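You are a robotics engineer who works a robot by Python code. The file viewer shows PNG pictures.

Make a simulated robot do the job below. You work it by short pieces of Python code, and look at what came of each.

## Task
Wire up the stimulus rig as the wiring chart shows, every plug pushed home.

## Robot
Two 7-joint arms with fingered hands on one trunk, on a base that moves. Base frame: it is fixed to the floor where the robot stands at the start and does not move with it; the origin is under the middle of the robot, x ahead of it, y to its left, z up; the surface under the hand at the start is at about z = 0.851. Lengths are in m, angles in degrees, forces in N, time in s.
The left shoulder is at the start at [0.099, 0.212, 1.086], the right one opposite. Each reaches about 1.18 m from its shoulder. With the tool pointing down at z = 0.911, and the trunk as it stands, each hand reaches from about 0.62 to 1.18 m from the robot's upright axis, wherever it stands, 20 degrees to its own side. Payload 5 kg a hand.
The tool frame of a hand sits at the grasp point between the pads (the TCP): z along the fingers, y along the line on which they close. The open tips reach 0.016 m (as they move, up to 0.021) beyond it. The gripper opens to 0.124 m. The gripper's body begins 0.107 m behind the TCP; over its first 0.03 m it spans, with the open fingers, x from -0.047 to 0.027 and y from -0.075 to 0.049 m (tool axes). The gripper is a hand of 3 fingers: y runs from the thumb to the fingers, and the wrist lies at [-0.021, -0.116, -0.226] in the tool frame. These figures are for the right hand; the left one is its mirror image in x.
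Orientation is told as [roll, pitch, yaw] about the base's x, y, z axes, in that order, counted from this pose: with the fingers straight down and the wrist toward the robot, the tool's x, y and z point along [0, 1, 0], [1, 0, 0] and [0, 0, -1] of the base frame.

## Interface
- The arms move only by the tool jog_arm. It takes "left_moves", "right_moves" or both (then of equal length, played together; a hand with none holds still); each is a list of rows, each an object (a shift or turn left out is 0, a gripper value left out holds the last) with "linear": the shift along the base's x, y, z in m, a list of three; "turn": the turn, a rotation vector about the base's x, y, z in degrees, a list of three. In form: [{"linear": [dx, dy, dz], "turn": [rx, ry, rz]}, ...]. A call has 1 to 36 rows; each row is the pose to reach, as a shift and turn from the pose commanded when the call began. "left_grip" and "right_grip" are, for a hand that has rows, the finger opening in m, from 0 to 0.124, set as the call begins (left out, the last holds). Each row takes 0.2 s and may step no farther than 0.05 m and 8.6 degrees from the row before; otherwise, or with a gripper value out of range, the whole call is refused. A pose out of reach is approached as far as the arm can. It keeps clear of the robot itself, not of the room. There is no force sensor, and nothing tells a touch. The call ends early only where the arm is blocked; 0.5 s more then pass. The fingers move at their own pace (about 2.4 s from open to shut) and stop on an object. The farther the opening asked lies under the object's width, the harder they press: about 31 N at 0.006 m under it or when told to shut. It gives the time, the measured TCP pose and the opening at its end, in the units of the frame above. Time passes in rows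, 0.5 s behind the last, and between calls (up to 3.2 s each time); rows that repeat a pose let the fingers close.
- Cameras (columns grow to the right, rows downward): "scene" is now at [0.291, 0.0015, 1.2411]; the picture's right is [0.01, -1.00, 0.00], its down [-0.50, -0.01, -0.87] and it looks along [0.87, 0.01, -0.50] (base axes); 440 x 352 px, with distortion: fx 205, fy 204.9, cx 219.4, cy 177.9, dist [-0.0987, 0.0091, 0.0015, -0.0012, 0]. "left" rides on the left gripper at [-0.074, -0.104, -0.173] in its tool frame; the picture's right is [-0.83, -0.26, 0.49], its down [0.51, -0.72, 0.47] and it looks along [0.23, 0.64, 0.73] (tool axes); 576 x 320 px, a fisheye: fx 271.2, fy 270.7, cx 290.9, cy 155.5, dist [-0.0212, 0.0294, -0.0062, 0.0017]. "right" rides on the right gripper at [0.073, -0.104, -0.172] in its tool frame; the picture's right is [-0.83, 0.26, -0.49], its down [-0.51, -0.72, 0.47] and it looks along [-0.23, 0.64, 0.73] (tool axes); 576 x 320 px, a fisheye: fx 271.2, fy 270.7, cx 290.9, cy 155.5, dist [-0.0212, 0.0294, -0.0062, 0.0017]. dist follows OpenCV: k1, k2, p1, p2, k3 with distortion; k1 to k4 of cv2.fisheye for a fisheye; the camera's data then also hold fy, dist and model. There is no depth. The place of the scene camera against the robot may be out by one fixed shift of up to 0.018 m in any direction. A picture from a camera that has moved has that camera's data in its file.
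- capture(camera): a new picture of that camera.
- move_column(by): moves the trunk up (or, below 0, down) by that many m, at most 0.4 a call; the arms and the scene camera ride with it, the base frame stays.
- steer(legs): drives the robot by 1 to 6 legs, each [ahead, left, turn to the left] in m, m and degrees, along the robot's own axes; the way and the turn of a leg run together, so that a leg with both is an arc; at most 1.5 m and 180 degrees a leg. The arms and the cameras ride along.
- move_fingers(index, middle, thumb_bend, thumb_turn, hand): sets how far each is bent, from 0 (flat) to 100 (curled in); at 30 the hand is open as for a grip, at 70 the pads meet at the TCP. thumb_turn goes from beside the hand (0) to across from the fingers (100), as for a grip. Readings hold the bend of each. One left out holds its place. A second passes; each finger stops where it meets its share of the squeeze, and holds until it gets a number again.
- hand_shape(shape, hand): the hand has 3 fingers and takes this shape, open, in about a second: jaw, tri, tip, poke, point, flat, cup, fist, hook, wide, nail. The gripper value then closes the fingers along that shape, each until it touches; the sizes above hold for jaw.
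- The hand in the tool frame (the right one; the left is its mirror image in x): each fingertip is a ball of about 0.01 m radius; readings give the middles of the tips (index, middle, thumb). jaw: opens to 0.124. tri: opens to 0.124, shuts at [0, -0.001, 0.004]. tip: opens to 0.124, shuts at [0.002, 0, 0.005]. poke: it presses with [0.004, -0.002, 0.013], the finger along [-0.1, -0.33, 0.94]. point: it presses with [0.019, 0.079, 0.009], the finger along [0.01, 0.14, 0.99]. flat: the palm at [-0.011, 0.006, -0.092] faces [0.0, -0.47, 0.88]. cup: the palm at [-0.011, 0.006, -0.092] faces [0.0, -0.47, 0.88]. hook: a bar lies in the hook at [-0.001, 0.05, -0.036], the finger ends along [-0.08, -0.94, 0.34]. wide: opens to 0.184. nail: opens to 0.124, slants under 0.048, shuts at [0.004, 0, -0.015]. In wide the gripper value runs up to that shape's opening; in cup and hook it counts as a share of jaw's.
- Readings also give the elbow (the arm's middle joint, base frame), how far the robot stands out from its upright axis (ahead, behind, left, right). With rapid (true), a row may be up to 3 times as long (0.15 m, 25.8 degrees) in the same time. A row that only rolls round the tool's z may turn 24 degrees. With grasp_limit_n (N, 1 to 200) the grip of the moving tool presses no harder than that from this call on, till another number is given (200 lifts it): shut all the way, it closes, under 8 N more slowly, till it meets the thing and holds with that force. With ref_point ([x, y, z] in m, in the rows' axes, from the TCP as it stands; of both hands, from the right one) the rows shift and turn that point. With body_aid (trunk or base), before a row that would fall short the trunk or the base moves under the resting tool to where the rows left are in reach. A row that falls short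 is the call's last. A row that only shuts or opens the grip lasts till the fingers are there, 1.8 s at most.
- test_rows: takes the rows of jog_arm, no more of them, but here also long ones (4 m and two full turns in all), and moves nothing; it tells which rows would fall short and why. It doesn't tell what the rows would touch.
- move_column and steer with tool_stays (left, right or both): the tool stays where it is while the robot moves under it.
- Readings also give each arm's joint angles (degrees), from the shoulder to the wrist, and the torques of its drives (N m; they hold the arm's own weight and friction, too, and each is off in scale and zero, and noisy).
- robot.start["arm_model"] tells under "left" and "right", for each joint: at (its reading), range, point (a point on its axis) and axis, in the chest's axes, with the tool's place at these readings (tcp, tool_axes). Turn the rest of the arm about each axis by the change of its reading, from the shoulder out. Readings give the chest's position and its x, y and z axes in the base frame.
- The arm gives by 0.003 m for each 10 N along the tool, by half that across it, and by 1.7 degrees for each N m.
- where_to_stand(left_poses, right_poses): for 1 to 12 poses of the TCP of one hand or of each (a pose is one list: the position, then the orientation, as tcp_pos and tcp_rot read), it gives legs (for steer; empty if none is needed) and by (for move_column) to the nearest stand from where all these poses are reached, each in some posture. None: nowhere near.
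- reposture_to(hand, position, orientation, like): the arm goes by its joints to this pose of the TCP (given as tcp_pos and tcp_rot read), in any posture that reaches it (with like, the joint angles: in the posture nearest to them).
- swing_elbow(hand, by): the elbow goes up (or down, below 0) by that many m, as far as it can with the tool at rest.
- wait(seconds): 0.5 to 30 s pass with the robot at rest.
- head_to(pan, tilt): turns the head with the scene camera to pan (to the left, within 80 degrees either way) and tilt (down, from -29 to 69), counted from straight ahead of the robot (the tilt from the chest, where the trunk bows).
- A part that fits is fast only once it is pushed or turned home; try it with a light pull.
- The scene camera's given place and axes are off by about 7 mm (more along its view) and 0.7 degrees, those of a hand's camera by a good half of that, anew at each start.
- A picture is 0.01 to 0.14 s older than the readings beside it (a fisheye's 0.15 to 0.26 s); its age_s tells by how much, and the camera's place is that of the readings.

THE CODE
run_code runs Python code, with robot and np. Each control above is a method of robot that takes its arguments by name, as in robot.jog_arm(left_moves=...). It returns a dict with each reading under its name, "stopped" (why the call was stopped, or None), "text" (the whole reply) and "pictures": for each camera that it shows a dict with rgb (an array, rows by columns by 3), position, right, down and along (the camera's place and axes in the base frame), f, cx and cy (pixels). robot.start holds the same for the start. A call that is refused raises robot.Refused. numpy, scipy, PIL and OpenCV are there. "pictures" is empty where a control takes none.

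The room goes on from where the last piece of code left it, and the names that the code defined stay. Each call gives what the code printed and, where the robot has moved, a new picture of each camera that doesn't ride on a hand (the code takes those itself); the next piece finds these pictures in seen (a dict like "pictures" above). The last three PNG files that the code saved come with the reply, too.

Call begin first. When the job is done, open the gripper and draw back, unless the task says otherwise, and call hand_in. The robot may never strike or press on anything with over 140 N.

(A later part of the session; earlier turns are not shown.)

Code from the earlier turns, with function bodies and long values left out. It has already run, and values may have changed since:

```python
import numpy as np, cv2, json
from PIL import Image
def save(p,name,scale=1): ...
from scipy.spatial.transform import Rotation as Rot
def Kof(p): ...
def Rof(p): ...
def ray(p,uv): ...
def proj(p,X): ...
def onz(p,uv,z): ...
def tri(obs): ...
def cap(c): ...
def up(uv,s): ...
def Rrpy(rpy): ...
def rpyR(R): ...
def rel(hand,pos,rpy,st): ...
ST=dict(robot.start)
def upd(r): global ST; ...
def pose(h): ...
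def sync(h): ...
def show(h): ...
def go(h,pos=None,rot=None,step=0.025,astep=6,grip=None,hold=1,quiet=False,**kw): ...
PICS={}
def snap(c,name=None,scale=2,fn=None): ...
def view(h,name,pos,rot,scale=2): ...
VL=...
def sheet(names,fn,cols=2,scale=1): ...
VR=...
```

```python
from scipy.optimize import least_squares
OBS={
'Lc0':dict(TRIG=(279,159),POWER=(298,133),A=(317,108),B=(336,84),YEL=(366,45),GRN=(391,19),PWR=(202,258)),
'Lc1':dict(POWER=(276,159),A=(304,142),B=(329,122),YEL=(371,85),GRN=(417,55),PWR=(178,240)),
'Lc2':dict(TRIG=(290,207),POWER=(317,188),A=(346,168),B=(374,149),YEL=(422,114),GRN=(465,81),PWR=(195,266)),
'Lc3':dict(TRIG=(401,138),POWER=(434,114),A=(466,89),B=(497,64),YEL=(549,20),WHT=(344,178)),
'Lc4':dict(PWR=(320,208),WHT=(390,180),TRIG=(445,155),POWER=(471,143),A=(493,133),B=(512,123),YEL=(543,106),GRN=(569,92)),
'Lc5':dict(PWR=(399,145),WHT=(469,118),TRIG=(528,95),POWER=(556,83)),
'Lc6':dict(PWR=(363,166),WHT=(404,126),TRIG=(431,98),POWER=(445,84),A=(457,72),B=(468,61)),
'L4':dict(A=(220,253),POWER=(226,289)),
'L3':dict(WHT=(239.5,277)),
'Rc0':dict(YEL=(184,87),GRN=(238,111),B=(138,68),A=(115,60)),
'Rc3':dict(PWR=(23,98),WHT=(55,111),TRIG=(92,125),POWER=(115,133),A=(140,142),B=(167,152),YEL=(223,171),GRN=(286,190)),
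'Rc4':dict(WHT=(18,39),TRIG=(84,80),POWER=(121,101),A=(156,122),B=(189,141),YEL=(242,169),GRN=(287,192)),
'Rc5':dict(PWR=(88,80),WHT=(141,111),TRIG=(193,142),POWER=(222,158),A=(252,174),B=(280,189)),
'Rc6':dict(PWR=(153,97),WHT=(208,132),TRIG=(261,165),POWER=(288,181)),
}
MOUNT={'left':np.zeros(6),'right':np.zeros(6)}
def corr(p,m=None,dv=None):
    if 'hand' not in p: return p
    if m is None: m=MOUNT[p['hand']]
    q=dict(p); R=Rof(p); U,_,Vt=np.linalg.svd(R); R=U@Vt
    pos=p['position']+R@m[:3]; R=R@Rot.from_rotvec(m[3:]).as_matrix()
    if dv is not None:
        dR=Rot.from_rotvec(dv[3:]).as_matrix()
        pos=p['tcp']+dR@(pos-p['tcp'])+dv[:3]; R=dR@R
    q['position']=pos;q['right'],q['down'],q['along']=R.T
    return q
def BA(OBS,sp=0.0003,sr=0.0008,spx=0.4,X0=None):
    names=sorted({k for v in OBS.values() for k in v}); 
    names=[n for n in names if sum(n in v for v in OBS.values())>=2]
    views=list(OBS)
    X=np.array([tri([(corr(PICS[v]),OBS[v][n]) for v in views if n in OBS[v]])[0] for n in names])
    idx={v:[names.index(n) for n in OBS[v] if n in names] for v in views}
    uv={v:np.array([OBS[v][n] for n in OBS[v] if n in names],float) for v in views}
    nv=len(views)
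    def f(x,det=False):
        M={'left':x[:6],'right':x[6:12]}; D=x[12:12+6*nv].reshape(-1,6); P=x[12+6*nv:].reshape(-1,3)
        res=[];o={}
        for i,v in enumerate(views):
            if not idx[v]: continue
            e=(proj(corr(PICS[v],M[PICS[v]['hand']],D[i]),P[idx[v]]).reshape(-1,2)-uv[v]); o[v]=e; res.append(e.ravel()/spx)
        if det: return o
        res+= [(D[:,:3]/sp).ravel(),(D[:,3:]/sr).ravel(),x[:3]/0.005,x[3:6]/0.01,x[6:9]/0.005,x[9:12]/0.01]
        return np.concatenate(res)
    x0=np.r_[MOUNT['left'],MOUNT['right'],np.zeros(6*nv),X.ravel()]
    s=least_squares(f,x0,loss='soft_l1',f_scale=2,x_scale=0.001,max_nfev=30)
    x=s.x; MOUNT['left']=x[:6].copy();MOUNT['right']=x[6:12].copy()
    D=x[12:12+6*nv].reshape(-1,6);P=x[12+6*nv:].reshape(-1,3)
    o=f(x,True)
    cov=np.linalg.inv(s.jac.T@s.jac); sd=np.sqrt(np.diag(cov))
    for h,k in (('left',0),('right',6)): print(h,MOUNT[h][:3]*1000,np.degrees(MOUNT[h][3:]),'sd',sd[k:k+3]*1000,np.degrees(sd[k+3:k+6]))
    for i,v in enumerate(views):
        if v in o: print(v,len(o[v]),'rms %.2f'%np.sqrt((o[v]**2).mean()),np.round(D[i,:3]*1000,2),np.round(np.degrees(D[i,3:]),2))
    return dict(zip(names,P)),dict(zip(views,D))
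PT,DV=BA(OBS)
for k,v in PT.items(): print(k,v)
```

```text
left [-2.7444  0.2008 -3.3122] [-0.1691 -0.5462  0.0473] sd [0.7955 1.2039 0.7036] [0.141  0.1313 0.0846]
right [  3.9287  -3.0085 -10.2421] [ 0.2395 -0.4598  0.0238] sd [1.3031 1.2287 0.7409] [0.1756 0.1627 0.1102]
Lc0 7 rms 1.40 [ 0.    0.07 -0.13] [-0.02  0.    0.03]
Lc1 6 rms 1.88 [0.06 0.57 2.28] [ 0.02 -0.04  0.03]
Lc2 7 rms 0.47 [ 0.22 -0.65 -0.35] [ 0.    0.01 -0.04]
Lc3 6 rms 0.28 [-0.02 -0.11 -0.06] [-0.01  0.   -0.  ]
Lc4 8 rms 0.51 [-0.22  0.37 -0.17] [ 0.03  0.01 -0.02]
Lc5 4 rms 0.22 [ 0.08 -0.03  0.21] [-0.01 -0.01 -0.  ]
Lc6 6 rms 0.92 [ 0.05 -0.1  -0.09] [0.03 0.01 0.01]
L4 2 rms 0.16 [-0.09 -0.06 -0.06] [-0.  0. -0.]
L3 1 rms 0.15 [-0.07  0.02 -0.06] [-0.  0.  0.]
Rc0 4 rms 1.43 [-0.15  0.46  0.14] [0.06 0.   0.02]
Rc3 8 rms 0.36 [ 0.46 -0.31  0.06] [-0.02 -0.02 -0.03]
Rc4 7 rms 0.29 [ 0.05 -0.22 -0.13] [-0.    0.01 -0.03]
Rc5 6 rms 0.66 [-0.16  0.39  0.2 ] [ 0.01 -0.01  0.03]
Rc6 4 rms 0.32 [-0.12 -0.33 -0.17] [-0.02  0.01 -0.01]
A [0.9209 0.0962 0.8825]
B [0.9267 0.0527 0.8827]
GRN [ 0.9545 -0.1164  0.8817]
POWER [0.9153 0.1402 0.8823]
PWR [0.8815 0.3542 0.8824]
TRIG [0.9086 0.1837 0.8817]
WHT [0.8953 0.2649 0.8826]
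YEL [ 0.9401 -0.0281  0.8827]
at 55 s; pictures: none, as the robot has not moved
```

```python
def rect(p,o,u,v,hw,hh,res):
    a=np.arange(-hw,hw+res/2,res);b=np.arange(-hh,hh+res/2,res)
    A,B=np.meshgrid(a,b)
    X=o+A[...,None]*u+B[...,None]*v
    uv=proj(p,X.reshape(-1,3)).reshape(A.shape+(2,)).astype(np.float32)
    return cv2.remap(p['rgb'],uv[...,0],uv[...,1],cv2.INTER_CUBIC,borderMode=cv2.BORDER_CONSTANT),uv
YAW=8.0
def axes(yaw):
    y=np.radians(yaw); return np.array([np.cos(y),np.sin(y),0]),np.array([-np.sin(y),np.cos(y),0])
N,LAT=axes(YAW); Z=np.array([0,0,1.])
SOCK=['PWR','WHT','TRIG','POWER','A','B','YEL','GRN']
allv=['L1','L2','L3','L4']+['Lc%d'%i for i in range(7)]+['Rc%d'%i for i in range(9)]
def socksheet(views,fn):
    rows=[]
    for v in views:
        row=[]
        for s in SOCK:
            im,_=rect(corr(PICS[v],None,DV.get(v)),PT[s],-LAT,-Z,0.016,0.016,0.0004); im=np.ascontiguousarray(im)
            cv2.drawMarker(im,(40,40),(255,0,0),cv2.MARKER_CROSS,5); row.append(im)
        r=np.hstack(row); cv2.putText(r,v,(2,12),0,0.45,(255,255,0),1); rows.append(r)
    h=(len(rows)+1)//2
    if len(rows)%2: rows.append(rows[0]*0)
    Image.fromarray(np.hstack([np.vstack(rows[:h]),np.vstack(rows[h:])])).save(fn)
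socksheet(allv,'sheet.png')
```

```text
at 55 s; pictures: sheet.png
```

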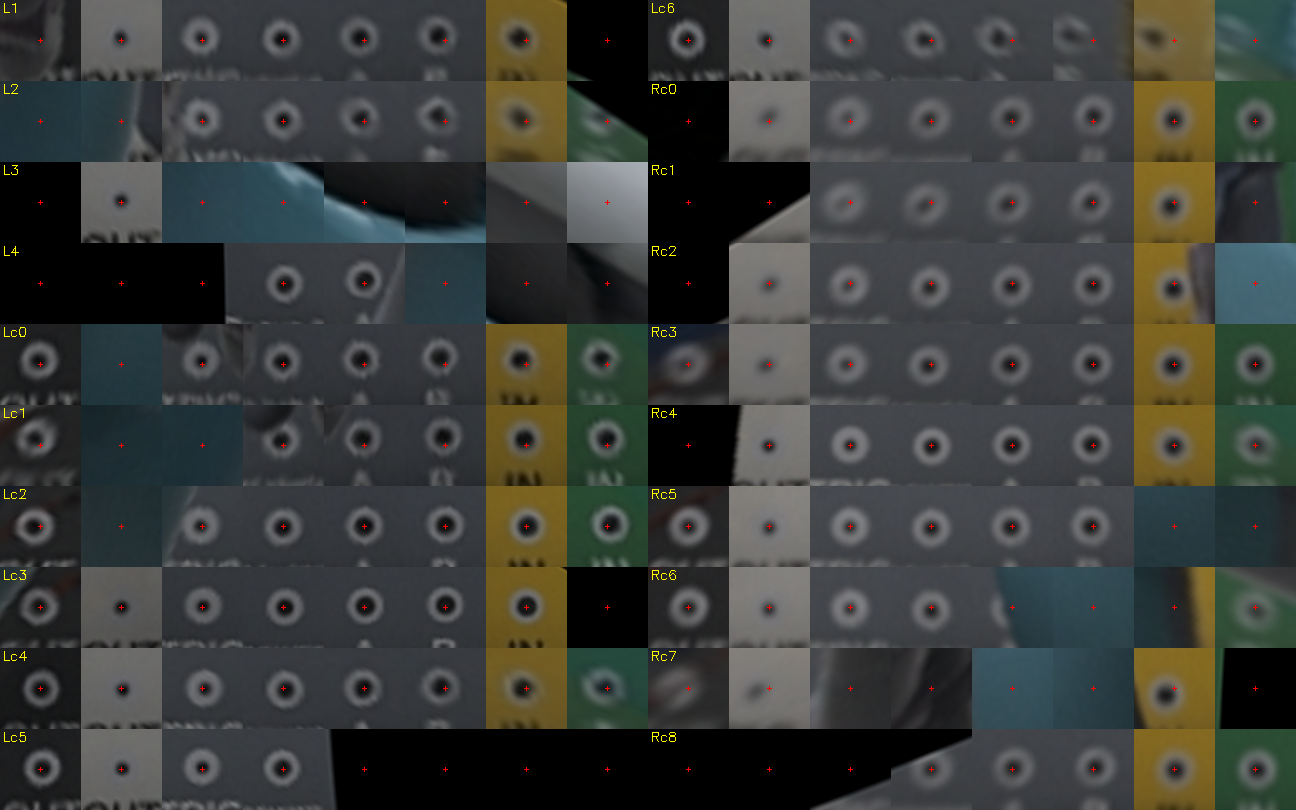

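```python
polyL=np.array([(0,245),(110,270),(180,222),(310,192),(400,143),(475,143),(500,180),(558,215),(596,290),(556,338),(583,440),(608,480),(668,515),(688,600),(664,632),(555,600),(485,552),(385,448),(318,548),(218,640),(0,640)])/2
polyR=np.array([(1152,292),(1040,308),(960,255),(850,215),(770,166),(710,170),(680,205),(620,240),(582,295),(630,345),(645,350),(598,455),(575,495),(520,525),(495,600),(520,628),(615,605),(675,555),(790,455),(860,560),(935,600),(945,640),(1152,640)])/2
MASK={}
for h,poly in (('left',polyL),('right',polyR)):
    m=np.ones((320,576),np.uint8); cv2.fillPoly(m,[poly.astype(np.int32)],0)
    yy,xx=np.mgrid[:320,:576]; m[np.hypot(xx-290.9,yy-155.5)>292]=0; m[:2]=0;m[-2:]=0;m[:,:2]=0;m[:,-2:]=0
    MASK[h]=m
def visible(p,uv):
    u=np.round(uv[...,0]).astype(int);v=np.round(uv[...,1]).astype(int)
    ok=(u>=0)&(u<576)&(v>=0)&(v<320)
    return ok&(MASK[p['hand']][v.clip(0,319),u.clip(0,575)]>0)
def gray(im): return cv2.cvtColor(im,cv2.COLOR_RGB2GRAY).astype(np.float32)
def peak(c):
    _,mx,_,(x,y)=cv2.minMaxLoc(c)
    if x in(0,c.shape[1]-1) or y in(0,c.shape[0]-1): return None,mx
    dx=0.5*(c[y,x-1]-c[y,x+1])/(c[y,x-1]-2*c[y,x]+c[y,x+1]-1e-12); dy=0.5*(c[y-1,x]-c[y+1,x])/(c[y-1,x]-2*c[y,x]+c[y+1,x]-1e-12)
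    return np.array([x+dx-(c.shape[1]-1)/2,y+dy-(c.shape[0]-1)/2]),mx
def ringT(s,res=0.0004):
    a=np.arange(-25,26)*res; r=np.hypot(*np.meshgrid(a,a))
    if s=='WHT': T=-(r<0.0022).astype(np.float32)
    else: T=((r<0.0068)*1.0-(r<0.003)*1.5).astype(np.float32)
    return cv2.GaussianBlur(T,(0,0),2.5)
def findsock(q,s,P=None,chk=True):
    P=PT[s] if P is None else P
    im,uv=rect(q,P,-LAT,-Z,0.0152,0.0152,0.0004)
    if chk and not visible(q,uv[14:-14,14:-14]).all(): return None
    d,mx=peak(cv2.matchTemplate(gray(im),ringT(s),cv2.TM_CCOEFF_NORMED))
    if d is None or mx<0.7: return None
    return P-LAT*d[0]*0.0004-Z*d[1]*0.0004
cp=[tri([(corr(PICS['Lc4']),a),(corr(PICS['Rc3']),b)])[0] for a,b in [((309,62),(117,18)),((468,16),(277,62)),((491,59),(262,105)),((331,109),(99,58))]]
cp=np.array(cp); print(cp)
cO=cp.mean(0); cn=np.linalg.svd(cp-cO)[2][2]; cn*=-np.sign(cn[0]); cu=np.cross(Z,cn); cu/=np.linalg.norm(cu); cv_=np.cross(cu,cn); print(cn,cu,cv_)
ims=[rect(corr(PICS[v]),cO,cu,cv_,0.2,0.14,0.0007)[0] for v in ('Lc4','Rc3')]
tb=[rect(corr(PICS[v]),np.array([0.85,y,0.851]),-LAT,-N,0.2,0.14,0.0007)[0] for v,y in (('Lc5',0.45),('Rc0',-0.2))]
Image.fromarray(np.vstack([np.hstack(ims),np.hstack(tb)])).save('sheet.png')
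```

```text
[[ 1.0749  0.3172  1.0175]
 [ 1.1326 -0.021   1.0149]
 [ 1.086  -0.028   0.936 ]
 [ 1.0325  0.3082  0.9412]]
[-0.8517 -0.1463  0.5032] [ 0.1693 -0.9856  0.    ] [-0.496  -0.0852 -0.8641]
at 55 s; pictures: sheet.png
```

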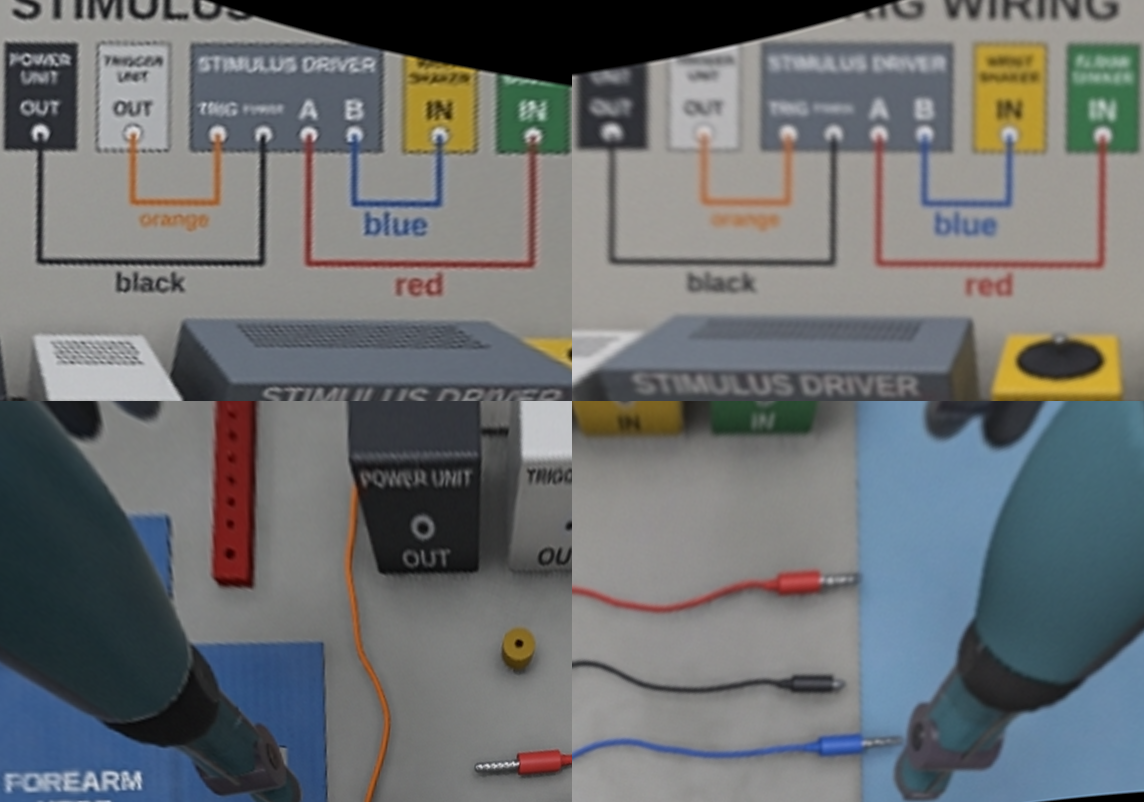

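```python
AN={}
for i,(x,y) in enumerate([(40,120),(132,120),(217,120),(308,120),(354,120),(438,120),(532,120),(175,210),(395,215),(150,275),(418,275),(40,262),(285,262),(532,264),(240,65),(330,65)]):
    AN['c%d'%i]=[cO+cu*(x-285.5)*0.0007+cv_*(y-200)*0.0007,cu,cv_,0.018]
def T2(a,ua,b,ub): return tri([(corr(PICS[a]),ua),(corr(PICS[b]),ub)])[0]
AN['redL']=[T2('L2',up((707,410),2),'L3',up((716,492),2)),-LAT,-N,0.022]
AN['blkL']=[T2('L2',up((775,385),2),'L3',up((757,424),2)),-LAT,-N,0.02]
AN['bluL']=[T2('L2',up((907,395),2),'L3',up((873,347),2)),-LAT,-N,0.022]
AN['redR']=[T2('Rc0',(229,184),'Rc1',(279,212)),-LAT,-N,0.022]
AN['blkR']=[T2('Rc0',(220,232),'Rc1',(239,247)),-LAT,-N,0.02]
AN['bluR']=[T2('Rc0',(228,269),'Rc1',(219,280)),-LAT,-N,0.022]
for k in list(AN)[-6:]: print(k,AN[k][0])
def matchall(views):
    O={v:{} for v in views}
    Q={v:corr(PICS[v],None,DV.get(v)) for v in views}
    for v in views:
        for s in SOCK:
            d=PT[s]-Q[v]['position']
            if d@N/np.linalg.norm(d)<0.3: continue
            X=findsock(Q[v],s)
            if X is not None: O[v][s]=proj(Q[v],X)
    for k,(P,u,w,hw) in AN.items():
        P=PT.get(k,P); res=0.0007; n=np.cross(u,w); c=[]
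        for v in views:
            im,uv=rect(Q[v],P,u,w,hw+10*res,hw+10*res,res)
            if not visible(Q[v],uv[8:-8,8:-8]).all(): continue
            d=P-Q[v]['position'];L=np.linalg.norm(d);cs=abs(d@n)/L
            if cs<0.55: continue
            c.append((cs/L,v,cv2.GaussianBlur(im.astype(np.float32),(0,0),1.2)))
        if len(c)<3: continue
        c.sort(key=lambda t:-t[0]); T=c[0][2][10:-10,10:-10]
        for _,v,im in c:
            d,mx=peak(cv2.matchTemplate(im,T,cv2.TM_CCOEFF_NORMED))
            if d is not None and mx>0.85: O[v][k]=proj(Q[v],P+(u*d[0]+w*d[1])*res)
    return O
import time
for it in range(2):
    t=time.time(); O=matchall(allv); PT,DV=BA(O,spx=0.25); print(time.time()-t)
for k,v in PT.items(): print(k,v)
socksheet(allv,'sheet.png')
```

```text
redL [0.7581 0.2611 0.8626]
blkL [0.7274 0.2344 0.8624]
bluL [0.6561 0.2193 0.8622]
redR [ 0.8486 -0.157   0.8663]
blkR [ 0.7861 -0.1742  0.8566]
bluR [ 0.7418 -0.1965  0.8792]
left [-3.9346  3.5391 -0.7916] [0.1415 0.0169 0.0696] sd [0.406  0.5089 0.3783] [0.0564 0.0537 0.0434]
right [  1.4871  -3.5363 -10.8502] [-0.1199 -0.1509 -0.1401] sd [0.5342 0.4976 0.376 ] [0.0598 0.0611 0.0445]
L1 11 rms 0.14 [ 0.06  0.65 -0.11] [ 0.04  0.01 -0.02]
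L2 14 rms 0.09 [ 0.17 -0.46  0.13] [-0.02  0.01  0.05]
L3 2 rms 0.20 [-0.37 -0.19  0.  ] [-0.01  0.01  0.  ]
L4 2 rms 0.12 [-0.04  0.09 -0.16] [ 0.02  0.   -0.01]
Lc0 12 rms 0.14 [-0.47 -0.14  0.07] [-0.   -0.   -0.04]
Lc1 10 rms 0.09 [0.   0.44 0.51] [ 0.01 -0.05  0.04]
Lc2 13 rms 0.06 [ 0.13 -0.06 -0.42] [-0.    0.05  0.  ]
Lc3 11 rms 0.06 [-0.13 -0.3  -0.2 ] [ 0.   -0.   -0.01]
Lc4 23 rms 0.06 [ 0.15  0.75 -0.44] [0.01 0.03 0.03]
Lc5 7 rms 0.12 [-0.05  0.19  0.13] [ 0.01 -0.02 -0.03]
Lc6 14 rms 0.14 [-0.18 -0.37  0.37] [-0.03 -0.01 -0.02]
Rc0 10 rms 0.09 [-0.13  0.45 -0.05] [0.02 0.01 0.05]
Rc1 11 rms 0.13 [ 0.06 -0.15  0.15] [-0.01 -0.04  0.03]
Rc2 10 rms 0.20 [0.17 0.21 0.52] [ 0.01 -0.08  0.05]
Rc3 22 rms 0.06 [ 0.16 -0.83  0.2 ] [ 0.03 -0.01 -0.05]
Rc4 11 rms 0.04 [-0.08 -0.24 -0.26] [-0.02  0.02  0.  ]
Rc5 18 rms 0.10 [0.02 0.49 0.23] [ 0.04  0.   -0.02]
Rc6 13 rms 0.13 [ 0.5  -0.07 -0.27] [-0.01  0.05 -0.05]
Rc7 5 rms 0.34 [ 0.12 -1.34 -0.9 ] [-0.07  0.01 -0.04]
Rc8 6 rms 0.23 [-0.11  0.39  0.23] [ 0.03 -0.01  0.03]
14.116697072982788
Traceback (most recent call last):
  File "code11", line 38, in <module>
    t=time.time(); O=matchall(allv); PT,DV=BA(O,spx=0.25); print(time.time()-t)
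                     ~~~~~~~~^^^^^^
  File "code11", line 18, in matchall
    d=PT[s]-Q[v]['position']
      ~~^^^
KeyError: 'YEL'
at 55 s; pictures: none, as the robot has not moved
```

```python
def gray(im): return im.min(2).astype(np.float32)
PT['YEL']=(PT['B']+PT['GRN'])/2; PT['YEL'][:2]=[0.9401,-0.0281]
_ringT=ringT
def ringT(s,res=0.0004):
    if s!='YEL': return _ringT(s)
    a=np.arange(-25,26)*res; r=np.hypot(*np.meshgrid(a,a))
    return cv2.GaussianBlur(((r<0.0068)*1.0-(r<0.003)*0.9).astype(np.float32),(0,0),2.5)
O=matchall(allv); PT,DV=BA(O,spx=0.15,sp=0.0004,sr=0.0006)
for k,v in PT.items(): print(k,v,sum(k in o for o in O.values()))
socksheet(allv,'sheet.png')
```

```text
left [-3.8389  3.7312 -0.6115] [0.1271 0.0502 0.0419] sd [0.3705 0.4672 0.4048] [0.0417 0.041  0.0415]
right [  1.2729  -3.4457 -10.9009] [-0.1367 -0.1298 -0.1913] sd [0.4915 0.4566 0.4059] [0.0436 0.0476 0.0407]
L1 11 rms 0.13 [ 0.2   0.91 -0.25] [ 0.02  0.01 -0.06]
L2 14 rms 0.07 [ 0.17 -0.56  0.26] [-0.02  0.01  0.06]
L3 2 rms 0.06 [-0.55 -0.27 -0.03] [-0.  0.  0.]
L4 2 rms 0.08 [-0.07 -0.05 -0.19] [ 0.02 -0.   -0.02]
Lc0 13 rms 0.10 [-0.66 -0.2   0.21] [-0.   -0.02 -0.04]
Lc1 12 rms 0.06 [-0.06  0.64  0.91] [ 0.02 -0.03  0.02]
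Lc2 14 rms 0.03 [ 0.24  0.01 -0.53] [-0.01  0.02  0.01]
Lc3 11 rms 0.05 [-0.25 -0.39 -0.3 ] [ 0.   -0.01  0.  ]
Lc4 22 rms 0.05 [ 0.25  1.02 -0.81] [-0.02  0.01  0.01]
Lc5 7 rms 0.08 [-0.14  0.21  0.05] [ 0.02 -0.01 -0.03]
Lc6 17 rms 0.19 [-0.32 -0.56  0.53] [-0.01  0.03  0.03]
Rc0 11 rms 0.06 [-0.12  0.56  0.05] [0.01 0.   0.03]
Rc1 12 rms 0.14 [ 0.01 -0.19  0.26] [-0.01 -0.02  0.03]
Rc2 10 rms 0.18 [0.28 0.26 0.7 ] [-0.   -0.05  0.05]
Rc3 23 rms 0.04 [ 0.19 -1.02  0.36] [ 0.04  0.01 -0.03]
Rc4 12 rms 0.03 [-0.03 -0.26 -0.31] [-0.02  0.01  0.02]
Rc5 18 rms 0.10 [0.02 0.53 0.13] [ 0.04  0.   -0.02]
Rc6 13 rms 0.09 [ 0.77  0.03 -0.7 ] [-0.01  0.04 -0.07]
Rc7 6 rms 0.20 [ 0.36 -1.82 -1.65] [-0.03 -0.01 -0.  ]
Rc8 7 rms 0.21 [-0.3   0.54  0.56] [ 0.02 -0.01  0.01]
A [0.9202 0.0962 0.8802] 14
B [0.9269 0.0527 0.8802] 14
GRN [ 0.9528 -0.1173  0.8804] 8
POWER [0.9135 0.1397 0.8802] 15
PWR [0.8811 0.353  0.8799] 9
TRIG [0.9069 0.1832 0.8801] 12
WHT [0.8943 0.2641 0.88  ] 11
YEL [ 0.9393 -0.0283  0.8803] 8
blkL [0.7306 0.2368 0.8535] 9
blkR [ 0.7871 -0.1757  0.851 ] 6
bluL [0.6558 0.2179 0.8555] 3
bluR [ 0.7498 -0.1998  0.8566] 2
c0 [1.0816 0.3168 1.022 ] 6
c1 [1.0915 0.2543 1.0225] 8
c10 [1.0687 0.0478 0.9299] 10
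c11 [1.0329 0.3081 0.936 ] 8
c12 [1.0589 0.1401 0.9369] 7
c13 [ 1.085  -0.0318  0.9371] 7
c14 [1.1216 0.1819 1.0549] 7
c15 [1.1304 0.1199 1.0549] 5
c2 [1.1001 0.1946 1.0215] 8
c3 [1.1091 0.1319 1.021 ] 7
c4 [1.1141 0.1003 1.0213] 7
c5 [1.1238 0.0436 1.0231] 5
c6 [ 1.1354 -0.0208  1.026 ] 5
c7 [1.065  0.2191 0.9678] 6
c8 [1.0861 0.0662 0.9644] 10
c9 [1.0398 0.2327 0.9284] 8
redL [0.7577 0.262  0.8567] 8
redR [ 0.8506 -0.1586  0.8582] 4
at 55 s; pictures: sheet.png
```

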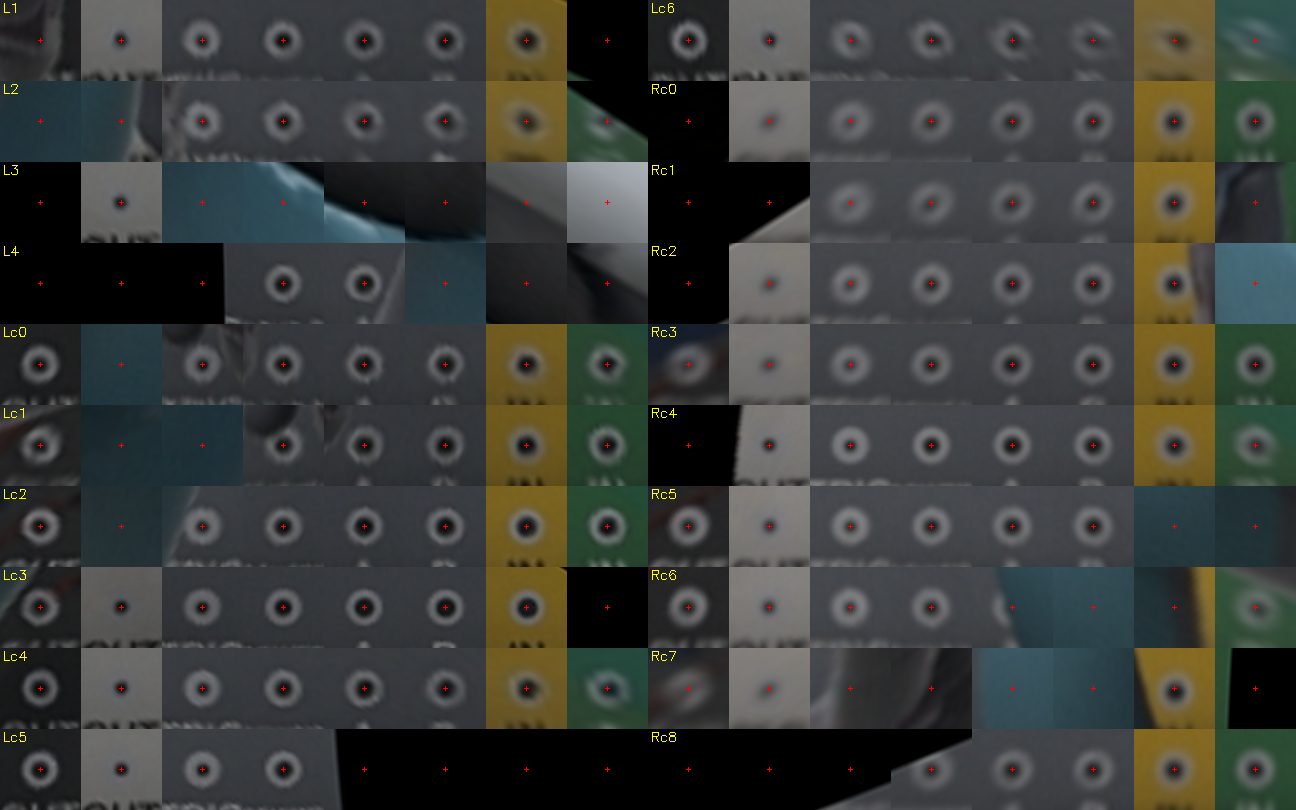

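```python
YAW=8.7; N,LAT=axes(YAW)
def Q(v): return corr(PICS[v],None,DV.get(v))
def grid(im,hw,hh,res,step=0.01,col=(255,255,0)):
    im=np.ascontiguousarray(im); o=im.copy()
    cx=hw/res;cy=hh/res
    for k in range(-int(hw/step),int(hw/step)+1):
        x=int(round(cx+k*step/res)); cv2.line(o,(x,0),(x,im.shape[0]),col if k else (0,255,255),1)
    for k in range(-int(hh/step),int(hh/step)+1):
        y=int(round(cy+k*step/res)); cv2.line(o,(0,y),(im.shape[1],y),col if k else (0,255,255),1)
    return cv2.addWeighted(im,0.75,o,0.25,0)
def top(q,c,hw=0.06,hh=0.025,res=0.0002,g=True):
    im,_=rect(q,np.array(c),-LAT,-N,hw,hh,res)
    im=np.clip(im.astype(float)*1.4,0,255).astype(np.uint8)
    return grid(im,hw,hh,res) if g else im
rows=[]
for c,vs in [([0.7577,0.262,0.857],('L2','Lc5')),([0.7306,0.2368,0.855],('L2','L3')),([0.6558,0.2179,0.857],('L2','L3')),([0.675,0.36,0.855],('Lc6','L3'))]:
    rows.append(np.hstack([top(Q(v),c) for v in vs]))
Image.fromarray(np.vstack(rows)).save('sheet.png')
```

```text
at 55 s; pictures: sheet.png
```

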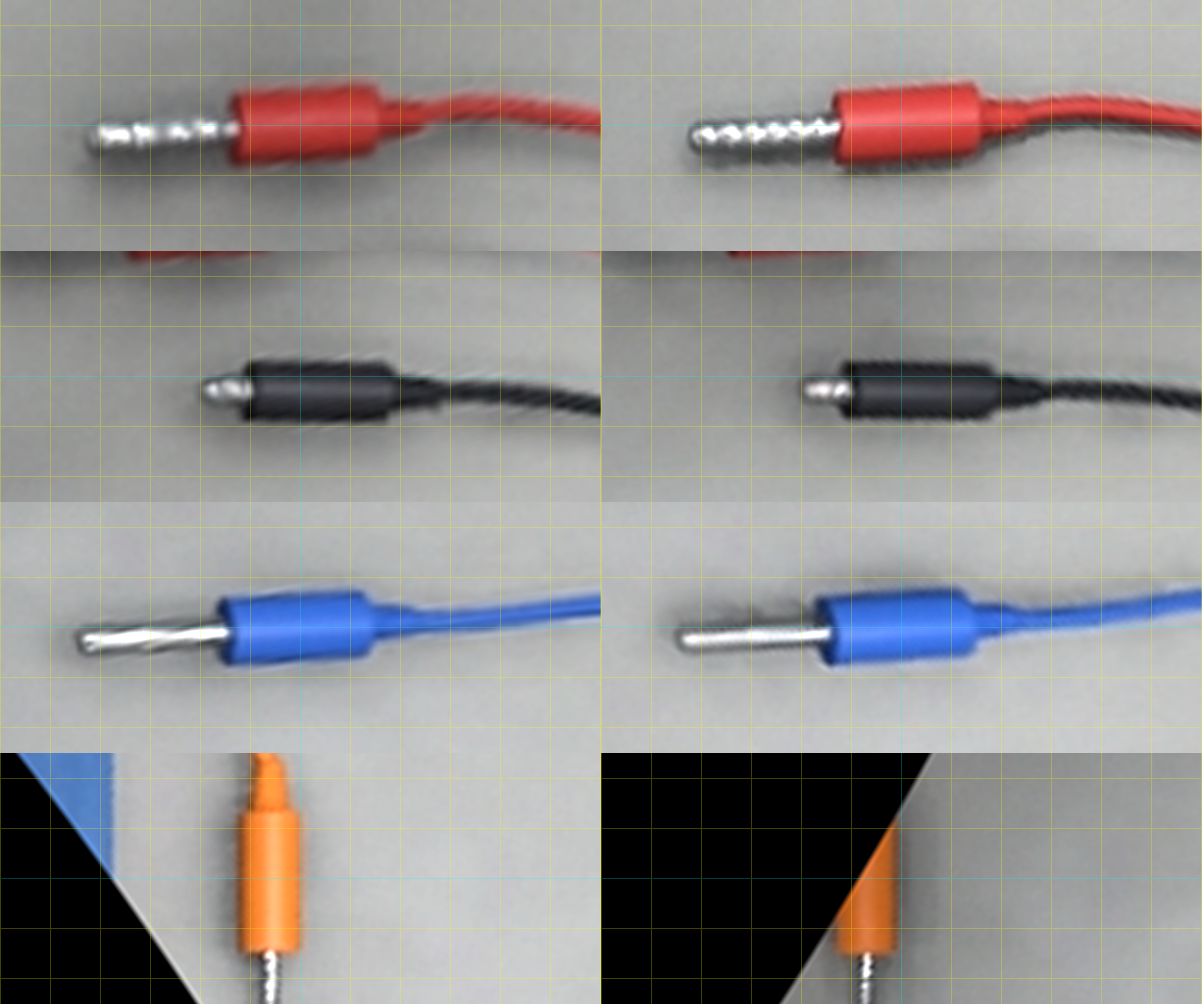

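```python
def grip(h,w,n=1,**kw):
    a={h+'_moves':[{'linear':[0,0,0]}]*n,h+'_grip':float(w)}
    r=upd(robot.jog_arm(**a,**kw)); return r
def fing(h): print(h,ST[h+'_shape'],'w',ST[h+'_grip_width'],'bend',ST[h+'_bend'],'tips',ST[h+'_fingertips'])
go('right',[0.80,0.05,0.97],[0,0,30])
go('left',[0.78,0.30,0.93],[0,-20,-20])
names=[]
for sh in ['tri','tip','nail']:
    upd(robot.hand_shape(shape=sh,hand='right')); fing('right')
    for w in (0.04,0.024,0.012):
        grip('right',w,3); upd(robot.wait(seconds=0.5)); fing('right')
    snap('left','sh_'+sh,scale=0); snap('right','shr_'+sh,scale=0); names+=['sh_'+sh,'shr_'+sh]
sheet(names,'sheet.png',scale=1.3)
```

```text
right pos [0.7983, 0.0502, 0.9692] rot [0.2, -0.1, 30.0] w 0.1237 q [113.0, 25.0, -58.9, 100.1, 59.0, -86.9, 35.1] t 57.6
   err mm [-1.7  0.2 -0.8] deg [0.22 0.01 0.  ]
left pos [0.7802, 0.2967, 0.9294] rot [0.1, -20.1, -20.3] w 0.1237 q [93.9, 69.5, -49.6, 117.2, 59.7, -51.4, 29.1] t 59.8
   err mm [ 0.2 -3.3 -0.6] deg [ 0.05 -0.13 -0.27]
right tri w 0.1223 bend [31.0, 30.0, 30.0, 97.0] tips [[0.0124, 0.0716, 0.0045], [-0.013, 0.0717, 0.0043], [0.0008, -0.0719, 0.002]]
right tri w 0.0394 bend [57.0, 57.0, 58.0, 100.0] tips [[0.0121, 0.0292, 0.0048], [-0.0116, 0.0285, 0.0048], [0.0004, -0.0307, 0.0044]]
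right tri w 0.0247 bend [62.0, 62.0, 62.0, 100.0] tips [[0.0124, 0.0222, 0.005], [-0.0126, 0.0218, 0.0052], [0.0004, -0.0233, 0.0038]]
right tri w 0.0128 bend [67.0, 66.0, 66.0, 100.0] tips [[0.0132, 0.0157, 0.0049], [-0.0118, 0.016, 0.0047], [-0.0005, -0.0166, 0.0037]]
right tip w 0.1202 bend [31.0, 92.0, 30.0, 97.0] tips [[0.0017, 0.0679, 0.004], [-0.0139, -0.0039, -0.0561], [-0.0002, -0.0709, 0.0031]]
right tip w 0.0404 bend [56.0, 93.0, 56.0, 100.0] tips [[0.0012, 0.0298, 0.005], [-0.0125, -0.0057, -0.0575], [-0.0004, -0.0305, 0.0033]]
right tip w 0.0255 bend [62.0, 93.0, 62.0, 100.0] tips [[0.0014, 0.0215, 0.0046], [-0.0132, -0.0049, -0.0567], [0.0, -0.0233, 0.0033]]
right tip w 0.0096 bend [65.0, 93.0, 67.0, 100.0] tips [[0.0019, 0.0154, 0.005], [-0.0132, -0.0049, -0.0567], [0.0008, -0.0172, 0.0039]]
right nail w 0.1118 bend [33.0, 93.0, 34.0, 98.0] tips [[-0.0009, 0.0649, 0.0059], [-0.0132, -0.0049, -0.0567], [-0.0005, -0.0714, 0.0023]]
right nail w 0.0404 bend [68.0, 93.0, 50.0, 100.0] tips [[0.0034, 0.0306, -0.0139], [-0.0129, -0.003, -0.0557], [0.0027, -0.0309, -0.0179]]
right nail w 0.0238 bend [72.0, 93.0, 50.0, 100.0] tips [[0.0049, 0.0215, -0.0143], [-0.013, -0.0048, -0.0568], [0.0028, -0.0233, -0.0153]]
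right nail w 0.0115 bend [73.0, 93.0, 50.0, 100.0] tips [[0.0066, 0.0166, -0.0135], [-0.0134, -0.0046, -0.0556], [0.0031, -0.0168, -0.0159]]
at 83 s; pictures: scene, sheet.png
```

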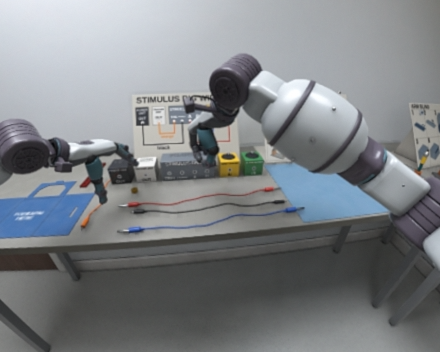

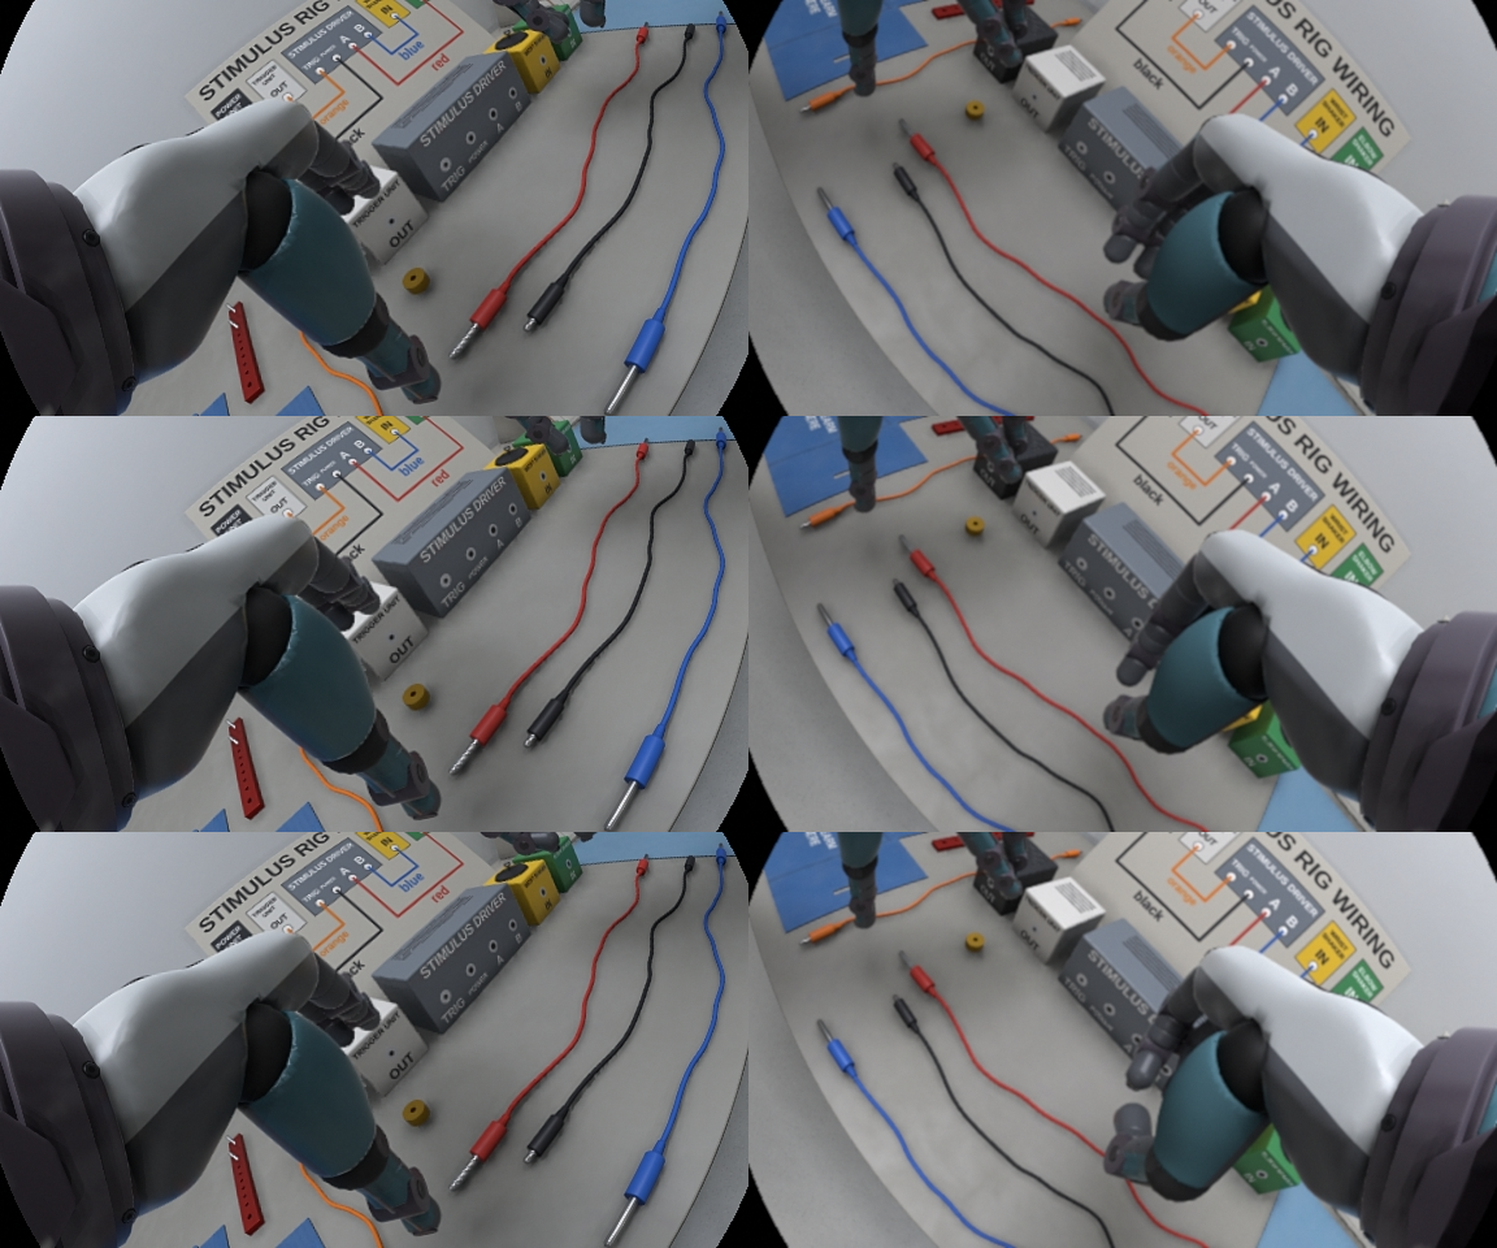

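```python
AM=robot.start['arm_model']
def chest(st=None):
    st=st or ST
    return np.array(st['chest position']),np.array(st['chest axes']).T
def FK(h,q,st=None):
    m=AM[h];R=np.eye(3);t=np.zeros(3);pts=[];axs=[]
    for i in range(7):
        a=np.array(m['axis'][i]);a=a/np.linalg.norm(a);p=np.array(m['point'][i])
        pts.append(R@p+t);axs.append(R@a)
        Ri=Rot.from_rotvec(a*np.radians(q[i]-m['at'][i])).as_matrix()
        t=R@(p-Ri@p)+t;R=R@Ri
    cp,cR=chest(st)
    return cR@(R@np.array(m['tcp'])+t)+cp, cR@R@np.array(m['tool_axes']).T, np.array(pts)@cR.T+cp, np.array(axs)@cR.T
for h in ('left','right'):
    p,R,pts,_=FK(h,ST[h+'_joint angles']); print(p,ST[h+'_tcp_pos'],rpyR(R),ST[h+'_tcp_rot'],pts[3],ST[h+'_elbow'])
def IK(h,pos,R,q0=None):
    q=np.array(q0 if q0 is not None else ST[h+'_joint angles'],float); rg=np.array(AM[h]['range'])
    for it in range(60):
        p,Rc,pts,ax=FK(h,q)
        e=np.r_[pos-p,0.3*Rot.from_matrix(R@Rc.T).as_rotvec()]
        if np.linalg.norm(e)<2e-4: break
        J=np.vstack([np.cross(ax,p-pts).T,0.3*ax.T])
        free=np.ones(7)
        for k in range(2):
            Jf=J*free; dq=np.degrees(Jf.T@np.linalg.solve(Jf@Jf.T+1e-4*np.eye(6),e))
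            free=np.where(((q<=rg[:,0]+1e-6)&(dq<0))|((q>=rg[:,1]-1e-6)&(dq>0)),0,free)
        dq*=min(1,15/np.abs(dq).max()); q=np.clip(q+dq,rg[:,0],rg[:,1])
    return q,np.linalg.norm(e),pts
CAMT={}
for h,v in (('left','Lc4'),('right','Rc3')):
    q=corr(PICS[v]); CAMT[h]=(q['Rt'].T@(q['position']-q['tcp']),q['Rt'].T@Rof(q)); print(CAMT[h][0])
def virt(h,pos,R):
    p=dict(PICS['Lc4' if h=='left' else 'Rc3']); p['position']=pos+R@CAMT[h][0]; p['right'],p['down'],p['along']=(R@CAMT[h][1]).T; return p
def lookpose(h,target,rpy,dist,pix):
    R=Rrpy(rpy); p=virt(h,np.zeros(3),R); d=ray(p,pix)
    pos=np.array(target)-d*dist-p['position']
    q,e,pts=IK(h,pos,R)
    print(h,'tcp',pos,'cam',pos+p['position'],'dir az %.0f el %.0f'%(np.degrees(np.arctan2(d[1],d[0])),np.degrees(np.arcsin(d[2]))),'ik err %.4f'%e,np.round(q),'wrist',pts[5],'elbow',pts[3])
    return pos,R
T=np.array(ST['right_tcp_pos'])
for rpy in ([0,-45,-20],[0,-45,0],[-20,-45,-20],[20,-45,-20]):
    lookpose('left',T,rpy,0.2,(450,130))
```

```text
[0.7795 0.2986 0.9298] [0.7801, 0.297, 0.9293] [  0.0233 -20.0089 -20.1635] [0.0, -20.1, -20.3] [0.274  0.6508 1.0026] [0.2759, 0.6502, 1.0042]
[0.7977 0.0508 0.9711] [0.7975, 0.0511, 0.9692] [ 0.1932 -0.0765 29.8073] [0.2, -0.1, 30.0] [ 0.5371 -0.3876  1.0055] [0.5399, -0.3887, 1.0047]
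[-0.0693 -0.1067 -0.1752]
[ 0.0774 -0.1086 -0.1803]
left tcp [0.8593 0.1695 0.9755] cam [0.6483 0.1725 1.0239] dir az -39 el -16 ik err 0.0000 [ 88.  53. -46. 117.  23. -42.  48.] wrist [0.6398 0.272  1.0531] elbow [0.3535 0.5808 0.9152]
left tcp [0.8151 0.1835 0.9755] cam [0.6157 0.1141 1.0239] dir az -19 el -16 ik err 0.0000 [ 88.  51. -49. 127.   3. -70.  64.] wrist [0.5737 0.2048 1.0531] elbow [0.3658 0.567  0.9051]
left tcp [0.8854 0.1486 0.9438] cam [0.6875 0.215  1.0015] dir az -56 el -9 ik err 0.0000 [ 89.  53. -49. 104.  55. -20.  29.] wrist [0.7057 0.3174 1.0066] elbow [0.3586 0.5772 0.9154]
left tcp [0.8271 0.1756 1.0078] cam [0.6198 0.118  1.032 ] dir az -21 el -18 ik err 0.0000 [ 93.  51. -51. 125.   7. -66.  50.] wrist [0.5849 0.203  1.081 ] elbow [0.3816 0.5664 0.9298]
at 83 s; pictures: none, as the robot has not moved
```

```python
go('right',[0.78,0.03,1.0],[0,0,30])
upd(robot.hand_shape(shape='tip',hand='left')); grip('left',0.02,2)
pos,R=lookpose('left',np.array([0.78,0.03,1.02]),[-20,-45,-20],0.21,(460,130))
go('left',pos,R); upd(robot.wait(seconds=1))
def crop(p,c,half=50,scale=6,gain=1.3):
    uv=proj(p,c) if len(c)==3 else np.array(c,float)
    M=np.array([[1/scale,0,uv[0]-half],[0,1/scale,uv[1]-half]])
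    im=cv2.warpAffine(p['rgb'],M,(2*half*scale,2*half*scale),flags=cv2.INTER_CUBIC|cv2.WARP_INVERSE_MAP)
    return np.clip(im*gain,0,255).astype(np.uint8)
ims=[]
for sh in ['nail','tip']:
    if sh=='tip':
        upd(robot.hand_shape(shape=sh,hand='right')); grip('right',0.013,3); upd(robot.wait(seconds=0.5))
    fing('right'); q=corr(snap('left','sh_'+sh,scale=0)); p,R=pose('right')
    im,_=rect(q,p+R@np.array([0,0,-0.03]),-R[:,1],R[:,2],0.07,0.06,0.00025)
    ims.append(grid(np.clip(im*1.5,0,255).astype(np.uint8),0.07,0.06,0.00025))
Image.fromarray(np.hstack(ims)).save('sheet.png'); save(q,'left.png',2)
```

```text
right pos [0.7784, 0.029, 0.9996] rot [0.2, -0.1, 30.0] w 0.0115 q [114.5, 27.5, -57.4, 103.3, 61.8, -89.1, 35.9] t 83.9
   err mm [-1.6 -1.  -0.4] deg [0.22 0.01 0.  ]
left tcp [0.8689 0.1395 0.9979] cam [0.6711 0.206  1.0557] dir az -58 el -10 ik err 0.0001 [ 91.  53. -47. 108.  54. -26.  33.] wrist [0.6892 0.3083 1.0608] elbow [0.3644 0.5788 0.9279]
left pos [0.8703, 0.1388, 0.9972] rot [-20.3, -44.8, -19.9] w 0.0193 q [90.2, 52.5, -45.6, 107.8, 55.6, -26.7, 31.2] t 89.9
   err mm [ 1.4 -0.7 -0.7] deg [-0.13  0.26 -0.11]
right nail w 0.0115 bend [73.0, 93.0, 50.0, 100.0] tips [[0.0066, 0.0166, -0.0135], [-0.0134, -0.0046, -0.0556], [0.0031, -0.0168, -0.0159]]
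right tip w 0.0119 bend [64.0, 93.0, 66.0, 100.0] tips [[0.0034, 0.0159, 0.0056], [-0.0134, -0.0046, -0.0556], [0.0, -0.0177, 0.004]]
at 96 s; pictures: scene, sheet.png, left.png
```

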